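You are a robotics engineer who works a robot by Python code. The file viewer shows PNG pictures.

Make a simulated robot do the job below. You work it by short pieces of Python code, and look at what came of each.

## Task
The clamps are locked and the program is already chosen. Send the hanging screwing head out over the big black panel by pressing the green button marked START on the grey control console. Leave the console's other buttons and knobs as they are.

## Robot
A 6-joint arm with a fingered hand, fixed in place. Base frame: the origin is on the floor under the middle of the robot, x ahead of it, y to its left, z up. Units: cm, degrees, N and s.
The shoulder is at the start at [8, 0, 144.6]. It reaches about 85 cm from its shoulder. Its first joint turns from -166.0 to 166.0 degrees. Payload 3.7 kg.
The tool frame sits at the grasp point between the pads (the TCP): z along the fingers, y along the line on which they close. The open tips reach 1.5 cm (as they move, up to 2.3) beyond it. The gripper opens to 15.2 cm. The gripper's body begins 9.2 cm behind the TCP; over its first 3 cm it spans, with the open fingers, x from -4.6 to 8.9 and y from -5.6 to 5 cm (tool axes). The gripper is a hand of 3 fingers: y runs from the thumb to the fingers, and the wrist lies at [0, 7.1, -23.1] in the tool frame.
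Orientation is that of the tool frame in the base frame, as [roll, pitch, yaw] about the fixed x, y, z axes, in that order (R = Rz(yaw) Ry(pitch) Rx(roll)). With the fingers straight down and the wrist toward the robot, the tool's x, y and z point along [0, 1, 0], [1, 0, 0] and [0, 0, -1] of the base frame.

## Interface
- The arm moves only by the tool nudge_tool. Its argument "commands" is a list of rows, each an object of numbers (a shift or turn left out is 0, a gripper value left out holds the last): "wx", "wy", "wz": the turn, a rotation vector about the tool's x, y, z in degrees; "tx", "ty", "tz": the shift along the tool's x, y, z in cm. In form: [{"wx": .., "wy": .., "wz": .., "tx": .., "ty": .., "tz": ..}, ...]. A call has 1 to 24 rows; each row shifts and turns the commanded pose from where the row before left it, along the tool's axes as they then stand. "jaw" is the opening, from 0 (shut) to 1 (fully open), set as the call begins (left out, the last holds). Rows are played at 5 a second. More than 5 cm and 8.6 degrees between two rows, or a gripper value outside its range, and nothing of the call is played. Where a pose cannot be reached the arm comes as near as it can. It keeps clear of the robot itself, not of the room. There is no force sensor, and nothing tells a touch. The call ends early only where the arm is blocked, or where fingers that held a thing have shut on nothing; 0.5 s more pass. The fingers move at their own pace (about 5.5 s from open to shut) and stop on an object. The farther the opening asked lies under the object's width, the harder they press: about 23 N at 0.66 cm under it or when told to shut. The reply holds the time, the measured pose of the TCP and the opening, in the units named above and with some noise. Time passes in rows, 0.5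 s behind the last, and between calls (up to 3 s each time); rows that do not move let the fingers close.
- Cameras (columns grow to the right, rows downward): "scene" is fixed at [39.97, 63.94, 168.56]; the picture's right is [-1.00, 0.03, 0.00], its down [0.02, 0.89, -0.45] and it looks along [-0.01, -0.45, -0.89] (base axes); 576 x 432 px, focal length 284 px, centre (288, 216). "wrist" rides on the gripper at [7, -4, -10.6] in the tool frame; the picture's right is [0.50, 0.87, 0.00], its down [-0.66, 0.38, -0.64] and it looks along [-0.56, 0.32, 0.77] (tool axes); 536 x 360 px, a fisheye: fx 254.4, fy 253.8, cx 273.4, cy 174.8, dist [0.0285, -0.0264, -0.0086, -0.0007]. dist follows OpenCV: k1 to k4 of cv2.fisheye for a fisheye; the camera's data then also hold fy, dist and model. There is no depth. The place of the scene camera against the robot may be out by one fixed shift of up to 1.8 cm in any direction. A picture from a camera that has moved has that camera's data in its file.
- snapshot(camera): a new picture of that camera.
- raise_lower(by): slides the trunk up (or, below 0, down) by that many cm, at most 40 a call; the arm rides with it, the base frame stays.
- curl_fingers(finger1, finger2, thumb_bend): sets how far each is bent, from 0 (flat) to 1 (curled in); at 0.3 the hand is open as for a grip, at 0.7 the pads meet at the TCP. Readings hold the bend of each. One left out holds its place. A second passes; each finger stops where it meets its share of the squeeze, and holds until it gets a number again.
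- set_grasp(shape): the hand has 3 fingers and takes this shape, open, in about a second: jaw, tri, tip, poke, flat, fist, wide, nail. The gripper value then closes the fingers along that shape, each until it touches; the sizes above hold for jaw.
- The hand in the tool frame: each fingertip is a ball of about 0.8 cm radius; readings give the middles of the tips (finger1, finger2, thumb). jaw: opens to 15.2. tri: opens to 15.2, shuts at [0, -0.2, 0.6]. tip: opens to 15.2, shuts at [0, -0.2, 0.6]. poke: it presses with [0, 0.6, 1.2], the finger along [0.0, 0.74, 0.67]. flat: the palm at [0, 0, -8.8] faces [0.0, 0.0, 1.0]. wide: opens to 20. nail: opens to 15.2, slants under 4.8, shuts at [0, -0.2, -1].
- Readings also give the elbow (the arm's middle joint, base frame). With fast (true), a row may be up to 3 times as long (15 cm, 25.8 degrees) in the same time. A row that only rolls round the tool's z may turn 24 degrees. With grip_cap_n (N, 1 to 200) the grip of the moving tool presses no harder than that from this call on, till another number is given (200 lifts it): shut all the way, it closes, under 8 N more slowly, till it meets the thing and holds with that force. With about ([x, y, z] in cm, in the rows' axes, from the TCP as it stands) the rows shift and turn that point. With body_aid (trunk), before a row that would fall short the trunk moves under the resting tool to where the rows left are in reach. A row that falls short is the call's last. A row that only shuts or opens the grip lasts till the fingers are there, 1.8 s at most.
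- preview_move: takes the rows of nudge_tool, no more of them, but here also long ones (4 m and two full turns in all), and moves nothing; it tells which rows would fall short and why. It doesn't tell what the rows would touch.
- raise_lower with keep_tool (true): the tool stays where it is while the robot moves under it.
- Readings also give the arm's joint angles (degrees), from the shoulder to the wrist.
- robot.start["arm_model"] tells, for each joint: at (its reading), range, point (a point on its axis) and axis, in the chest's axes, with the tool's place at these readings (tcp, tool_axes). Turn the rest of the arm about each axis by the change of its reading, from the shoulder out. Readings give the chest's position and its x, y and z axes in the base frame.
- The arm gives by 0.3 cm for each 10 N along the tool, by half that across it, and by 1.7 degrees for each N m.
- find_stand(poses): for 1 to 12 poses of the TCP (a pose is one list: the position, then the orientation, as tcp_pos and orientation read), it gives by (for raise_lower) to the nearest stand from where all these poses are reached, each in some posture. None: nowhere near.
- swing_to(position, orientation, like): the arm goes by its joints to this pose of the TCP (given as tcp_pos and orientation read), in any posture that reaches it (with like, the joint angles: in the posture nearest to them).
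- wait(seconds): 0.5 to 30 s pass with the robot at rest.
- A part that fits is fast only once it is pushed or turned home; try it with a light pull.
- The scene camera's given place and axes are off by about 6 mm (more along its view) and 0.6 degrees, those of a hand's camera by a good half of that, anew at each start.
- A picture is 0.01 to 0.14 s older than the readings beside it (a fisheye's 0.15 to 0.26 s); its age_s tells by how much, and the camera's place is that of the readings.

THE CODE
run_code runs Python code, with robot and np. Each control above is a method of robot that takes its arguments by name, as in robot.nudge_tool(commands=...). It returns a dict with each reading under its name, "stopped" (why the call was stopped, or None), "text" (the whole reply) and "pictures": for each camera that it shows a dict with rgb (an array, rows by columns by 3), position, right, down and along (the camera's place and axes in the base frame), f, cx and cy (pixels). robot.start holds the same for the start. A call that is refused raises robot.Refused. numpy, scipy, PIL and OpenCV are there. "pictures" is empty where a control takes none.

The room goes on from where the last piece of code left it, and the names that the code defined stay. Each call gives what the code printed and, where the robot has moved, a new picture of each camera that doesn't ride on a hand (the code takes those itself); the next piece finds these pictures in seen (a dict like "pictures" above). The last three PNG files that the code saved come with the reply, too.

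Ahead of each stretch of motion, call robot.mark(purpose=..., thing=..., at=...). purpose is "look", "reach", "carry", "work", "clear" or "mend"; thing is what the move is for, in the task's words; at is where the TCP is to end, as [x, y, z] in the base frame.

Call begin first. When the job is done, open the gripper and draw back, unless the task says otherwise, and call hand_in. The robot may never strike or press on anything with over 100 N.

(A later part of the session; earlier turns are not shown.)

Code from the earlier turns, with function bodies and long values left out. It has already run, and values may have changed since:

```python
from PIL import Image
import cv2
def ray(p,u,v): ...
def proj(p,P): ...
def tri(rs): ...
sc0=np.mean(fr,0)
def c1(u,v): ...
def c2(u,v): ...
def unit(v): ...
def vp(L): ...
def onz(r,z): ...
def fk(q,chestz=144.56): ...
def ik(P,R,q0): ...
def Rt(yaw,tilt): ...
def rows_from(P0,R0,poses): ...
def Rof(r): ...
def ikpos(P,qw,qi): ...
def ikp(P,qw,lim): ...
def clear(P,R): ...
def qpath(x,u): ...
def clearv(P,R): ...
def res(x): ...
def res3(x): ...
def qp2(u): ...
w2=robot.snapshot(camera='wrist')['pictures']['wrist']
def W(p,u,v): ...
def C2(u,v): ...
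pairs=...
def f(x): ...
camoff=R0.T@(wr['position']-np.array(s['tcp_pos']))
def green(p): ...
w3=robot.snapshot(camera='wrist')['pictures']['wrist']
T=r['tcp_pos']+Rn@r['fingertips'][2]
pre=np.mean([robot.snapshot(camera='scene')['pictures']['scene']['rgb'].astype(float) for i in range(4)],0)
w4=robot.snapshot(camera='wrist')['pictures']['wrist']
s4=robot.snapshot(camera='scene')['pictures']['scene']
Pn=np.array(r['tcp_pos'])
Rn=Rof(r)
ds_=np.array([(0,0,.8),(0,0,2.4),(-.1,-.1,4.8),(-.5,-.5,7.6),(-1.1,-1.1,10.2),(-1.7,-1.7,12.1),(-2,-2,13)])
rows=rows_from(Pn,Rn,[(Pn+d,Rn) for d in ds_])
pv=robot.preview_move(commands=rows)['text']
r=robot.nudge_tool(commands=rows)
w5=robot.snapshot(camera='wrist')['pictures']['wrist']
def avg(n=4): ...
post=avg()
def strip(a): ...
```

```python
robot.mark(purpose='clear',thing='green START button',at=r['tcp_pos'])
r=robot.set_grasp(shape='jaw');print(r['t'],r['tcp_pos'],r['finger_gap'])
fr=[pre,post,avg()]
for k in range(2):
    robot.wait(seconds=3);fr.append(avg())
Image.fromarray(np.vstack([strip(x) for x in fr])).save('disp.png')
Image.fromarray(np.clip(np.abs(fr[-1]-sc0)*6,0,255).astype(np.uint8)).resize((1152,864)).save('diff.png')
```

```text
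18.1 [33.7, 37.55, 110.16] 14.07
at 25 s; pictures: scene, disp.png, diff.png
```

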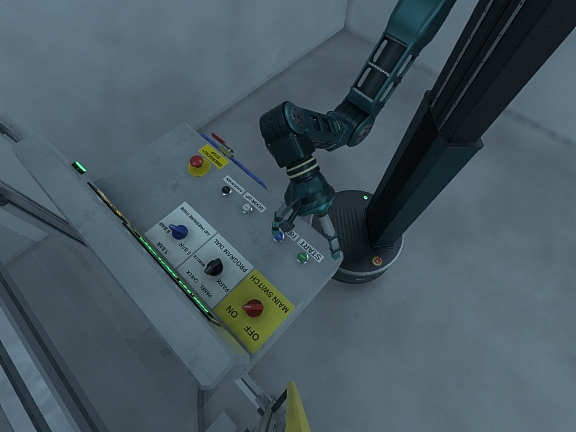

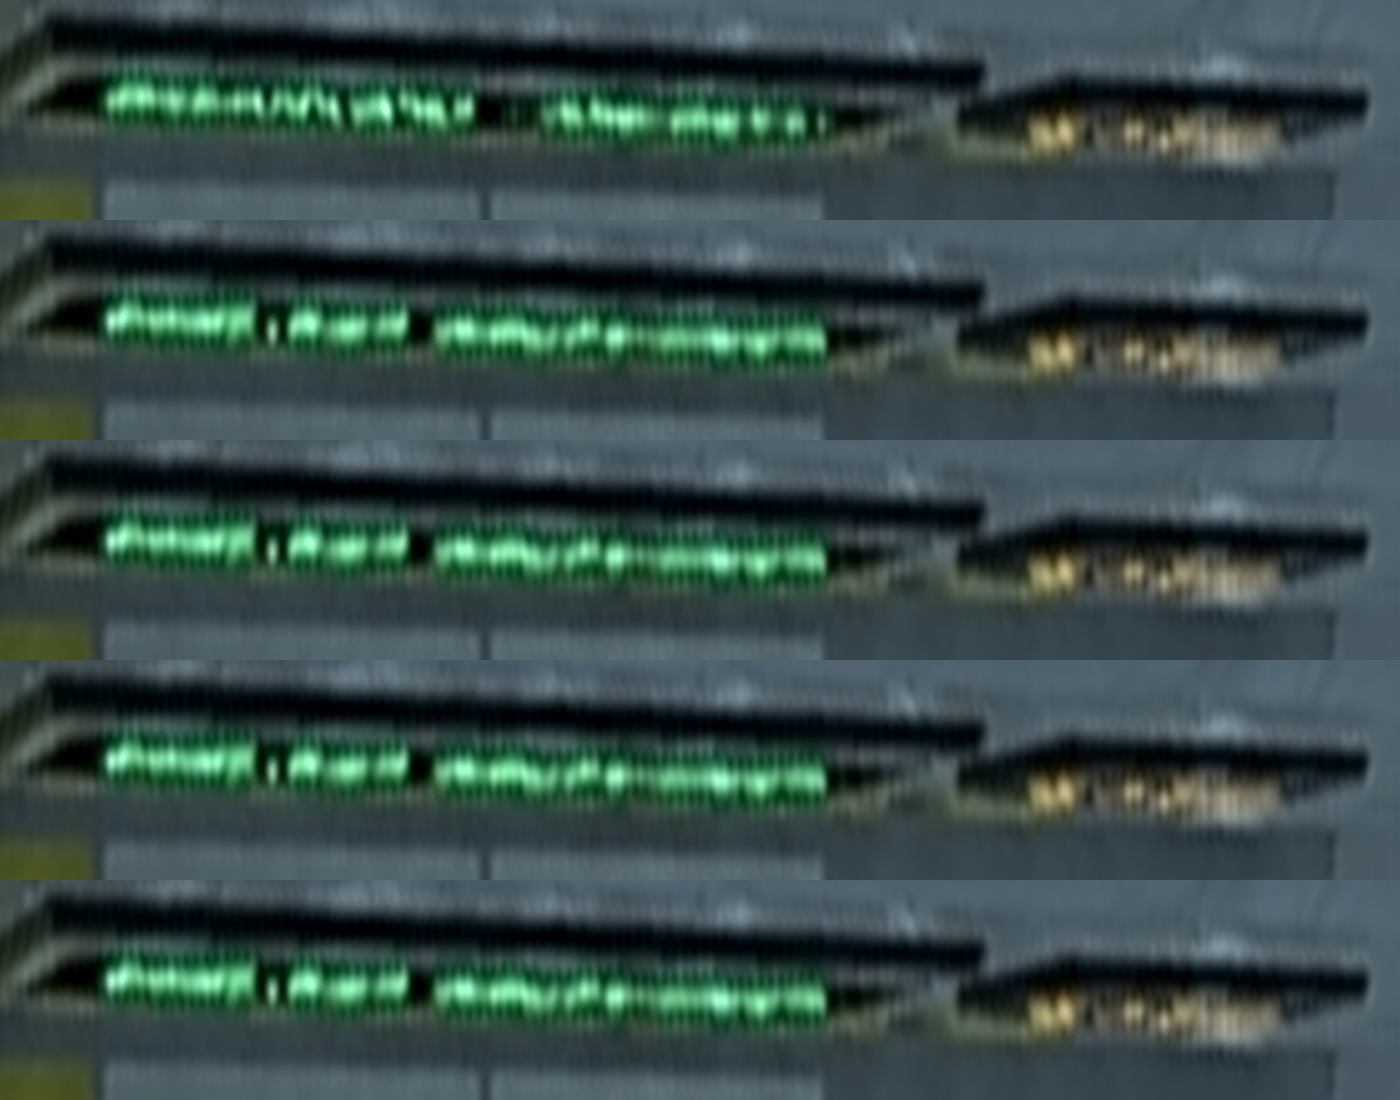

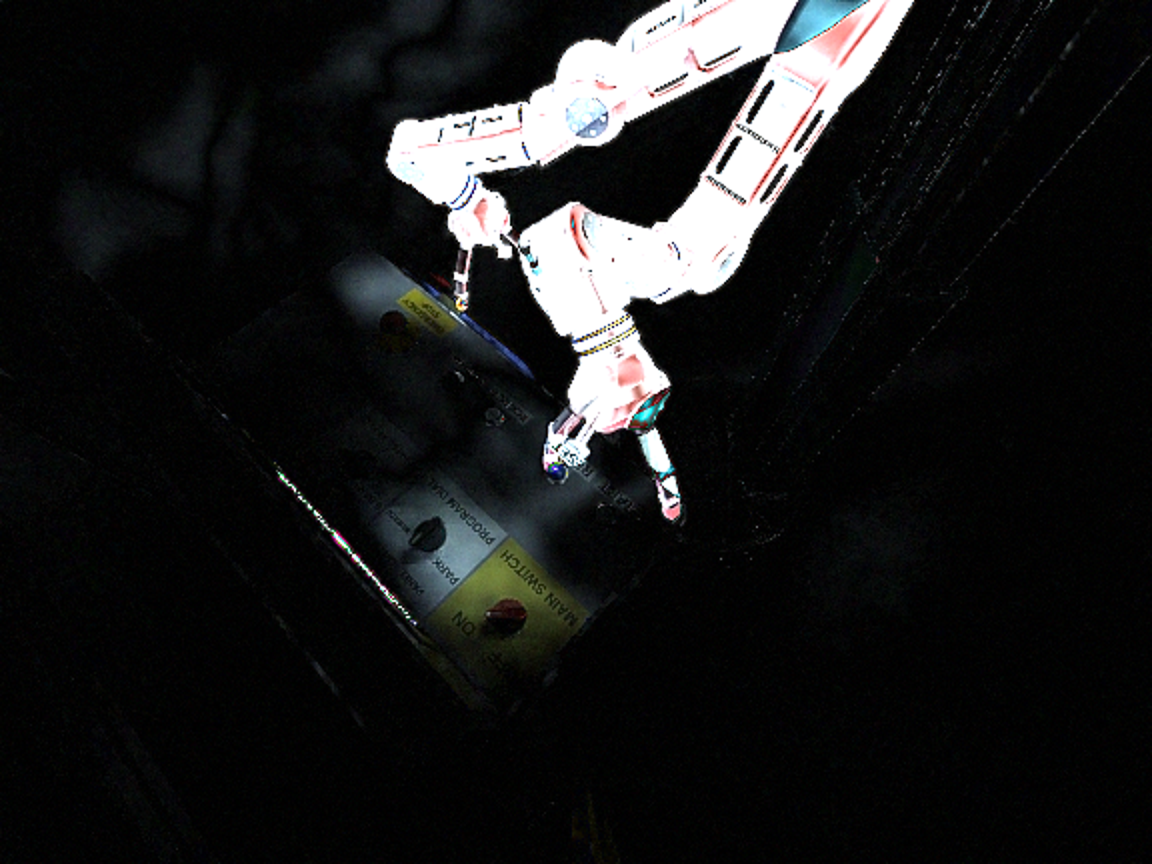

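Request:
hand_in()

```text
Handed in.
```

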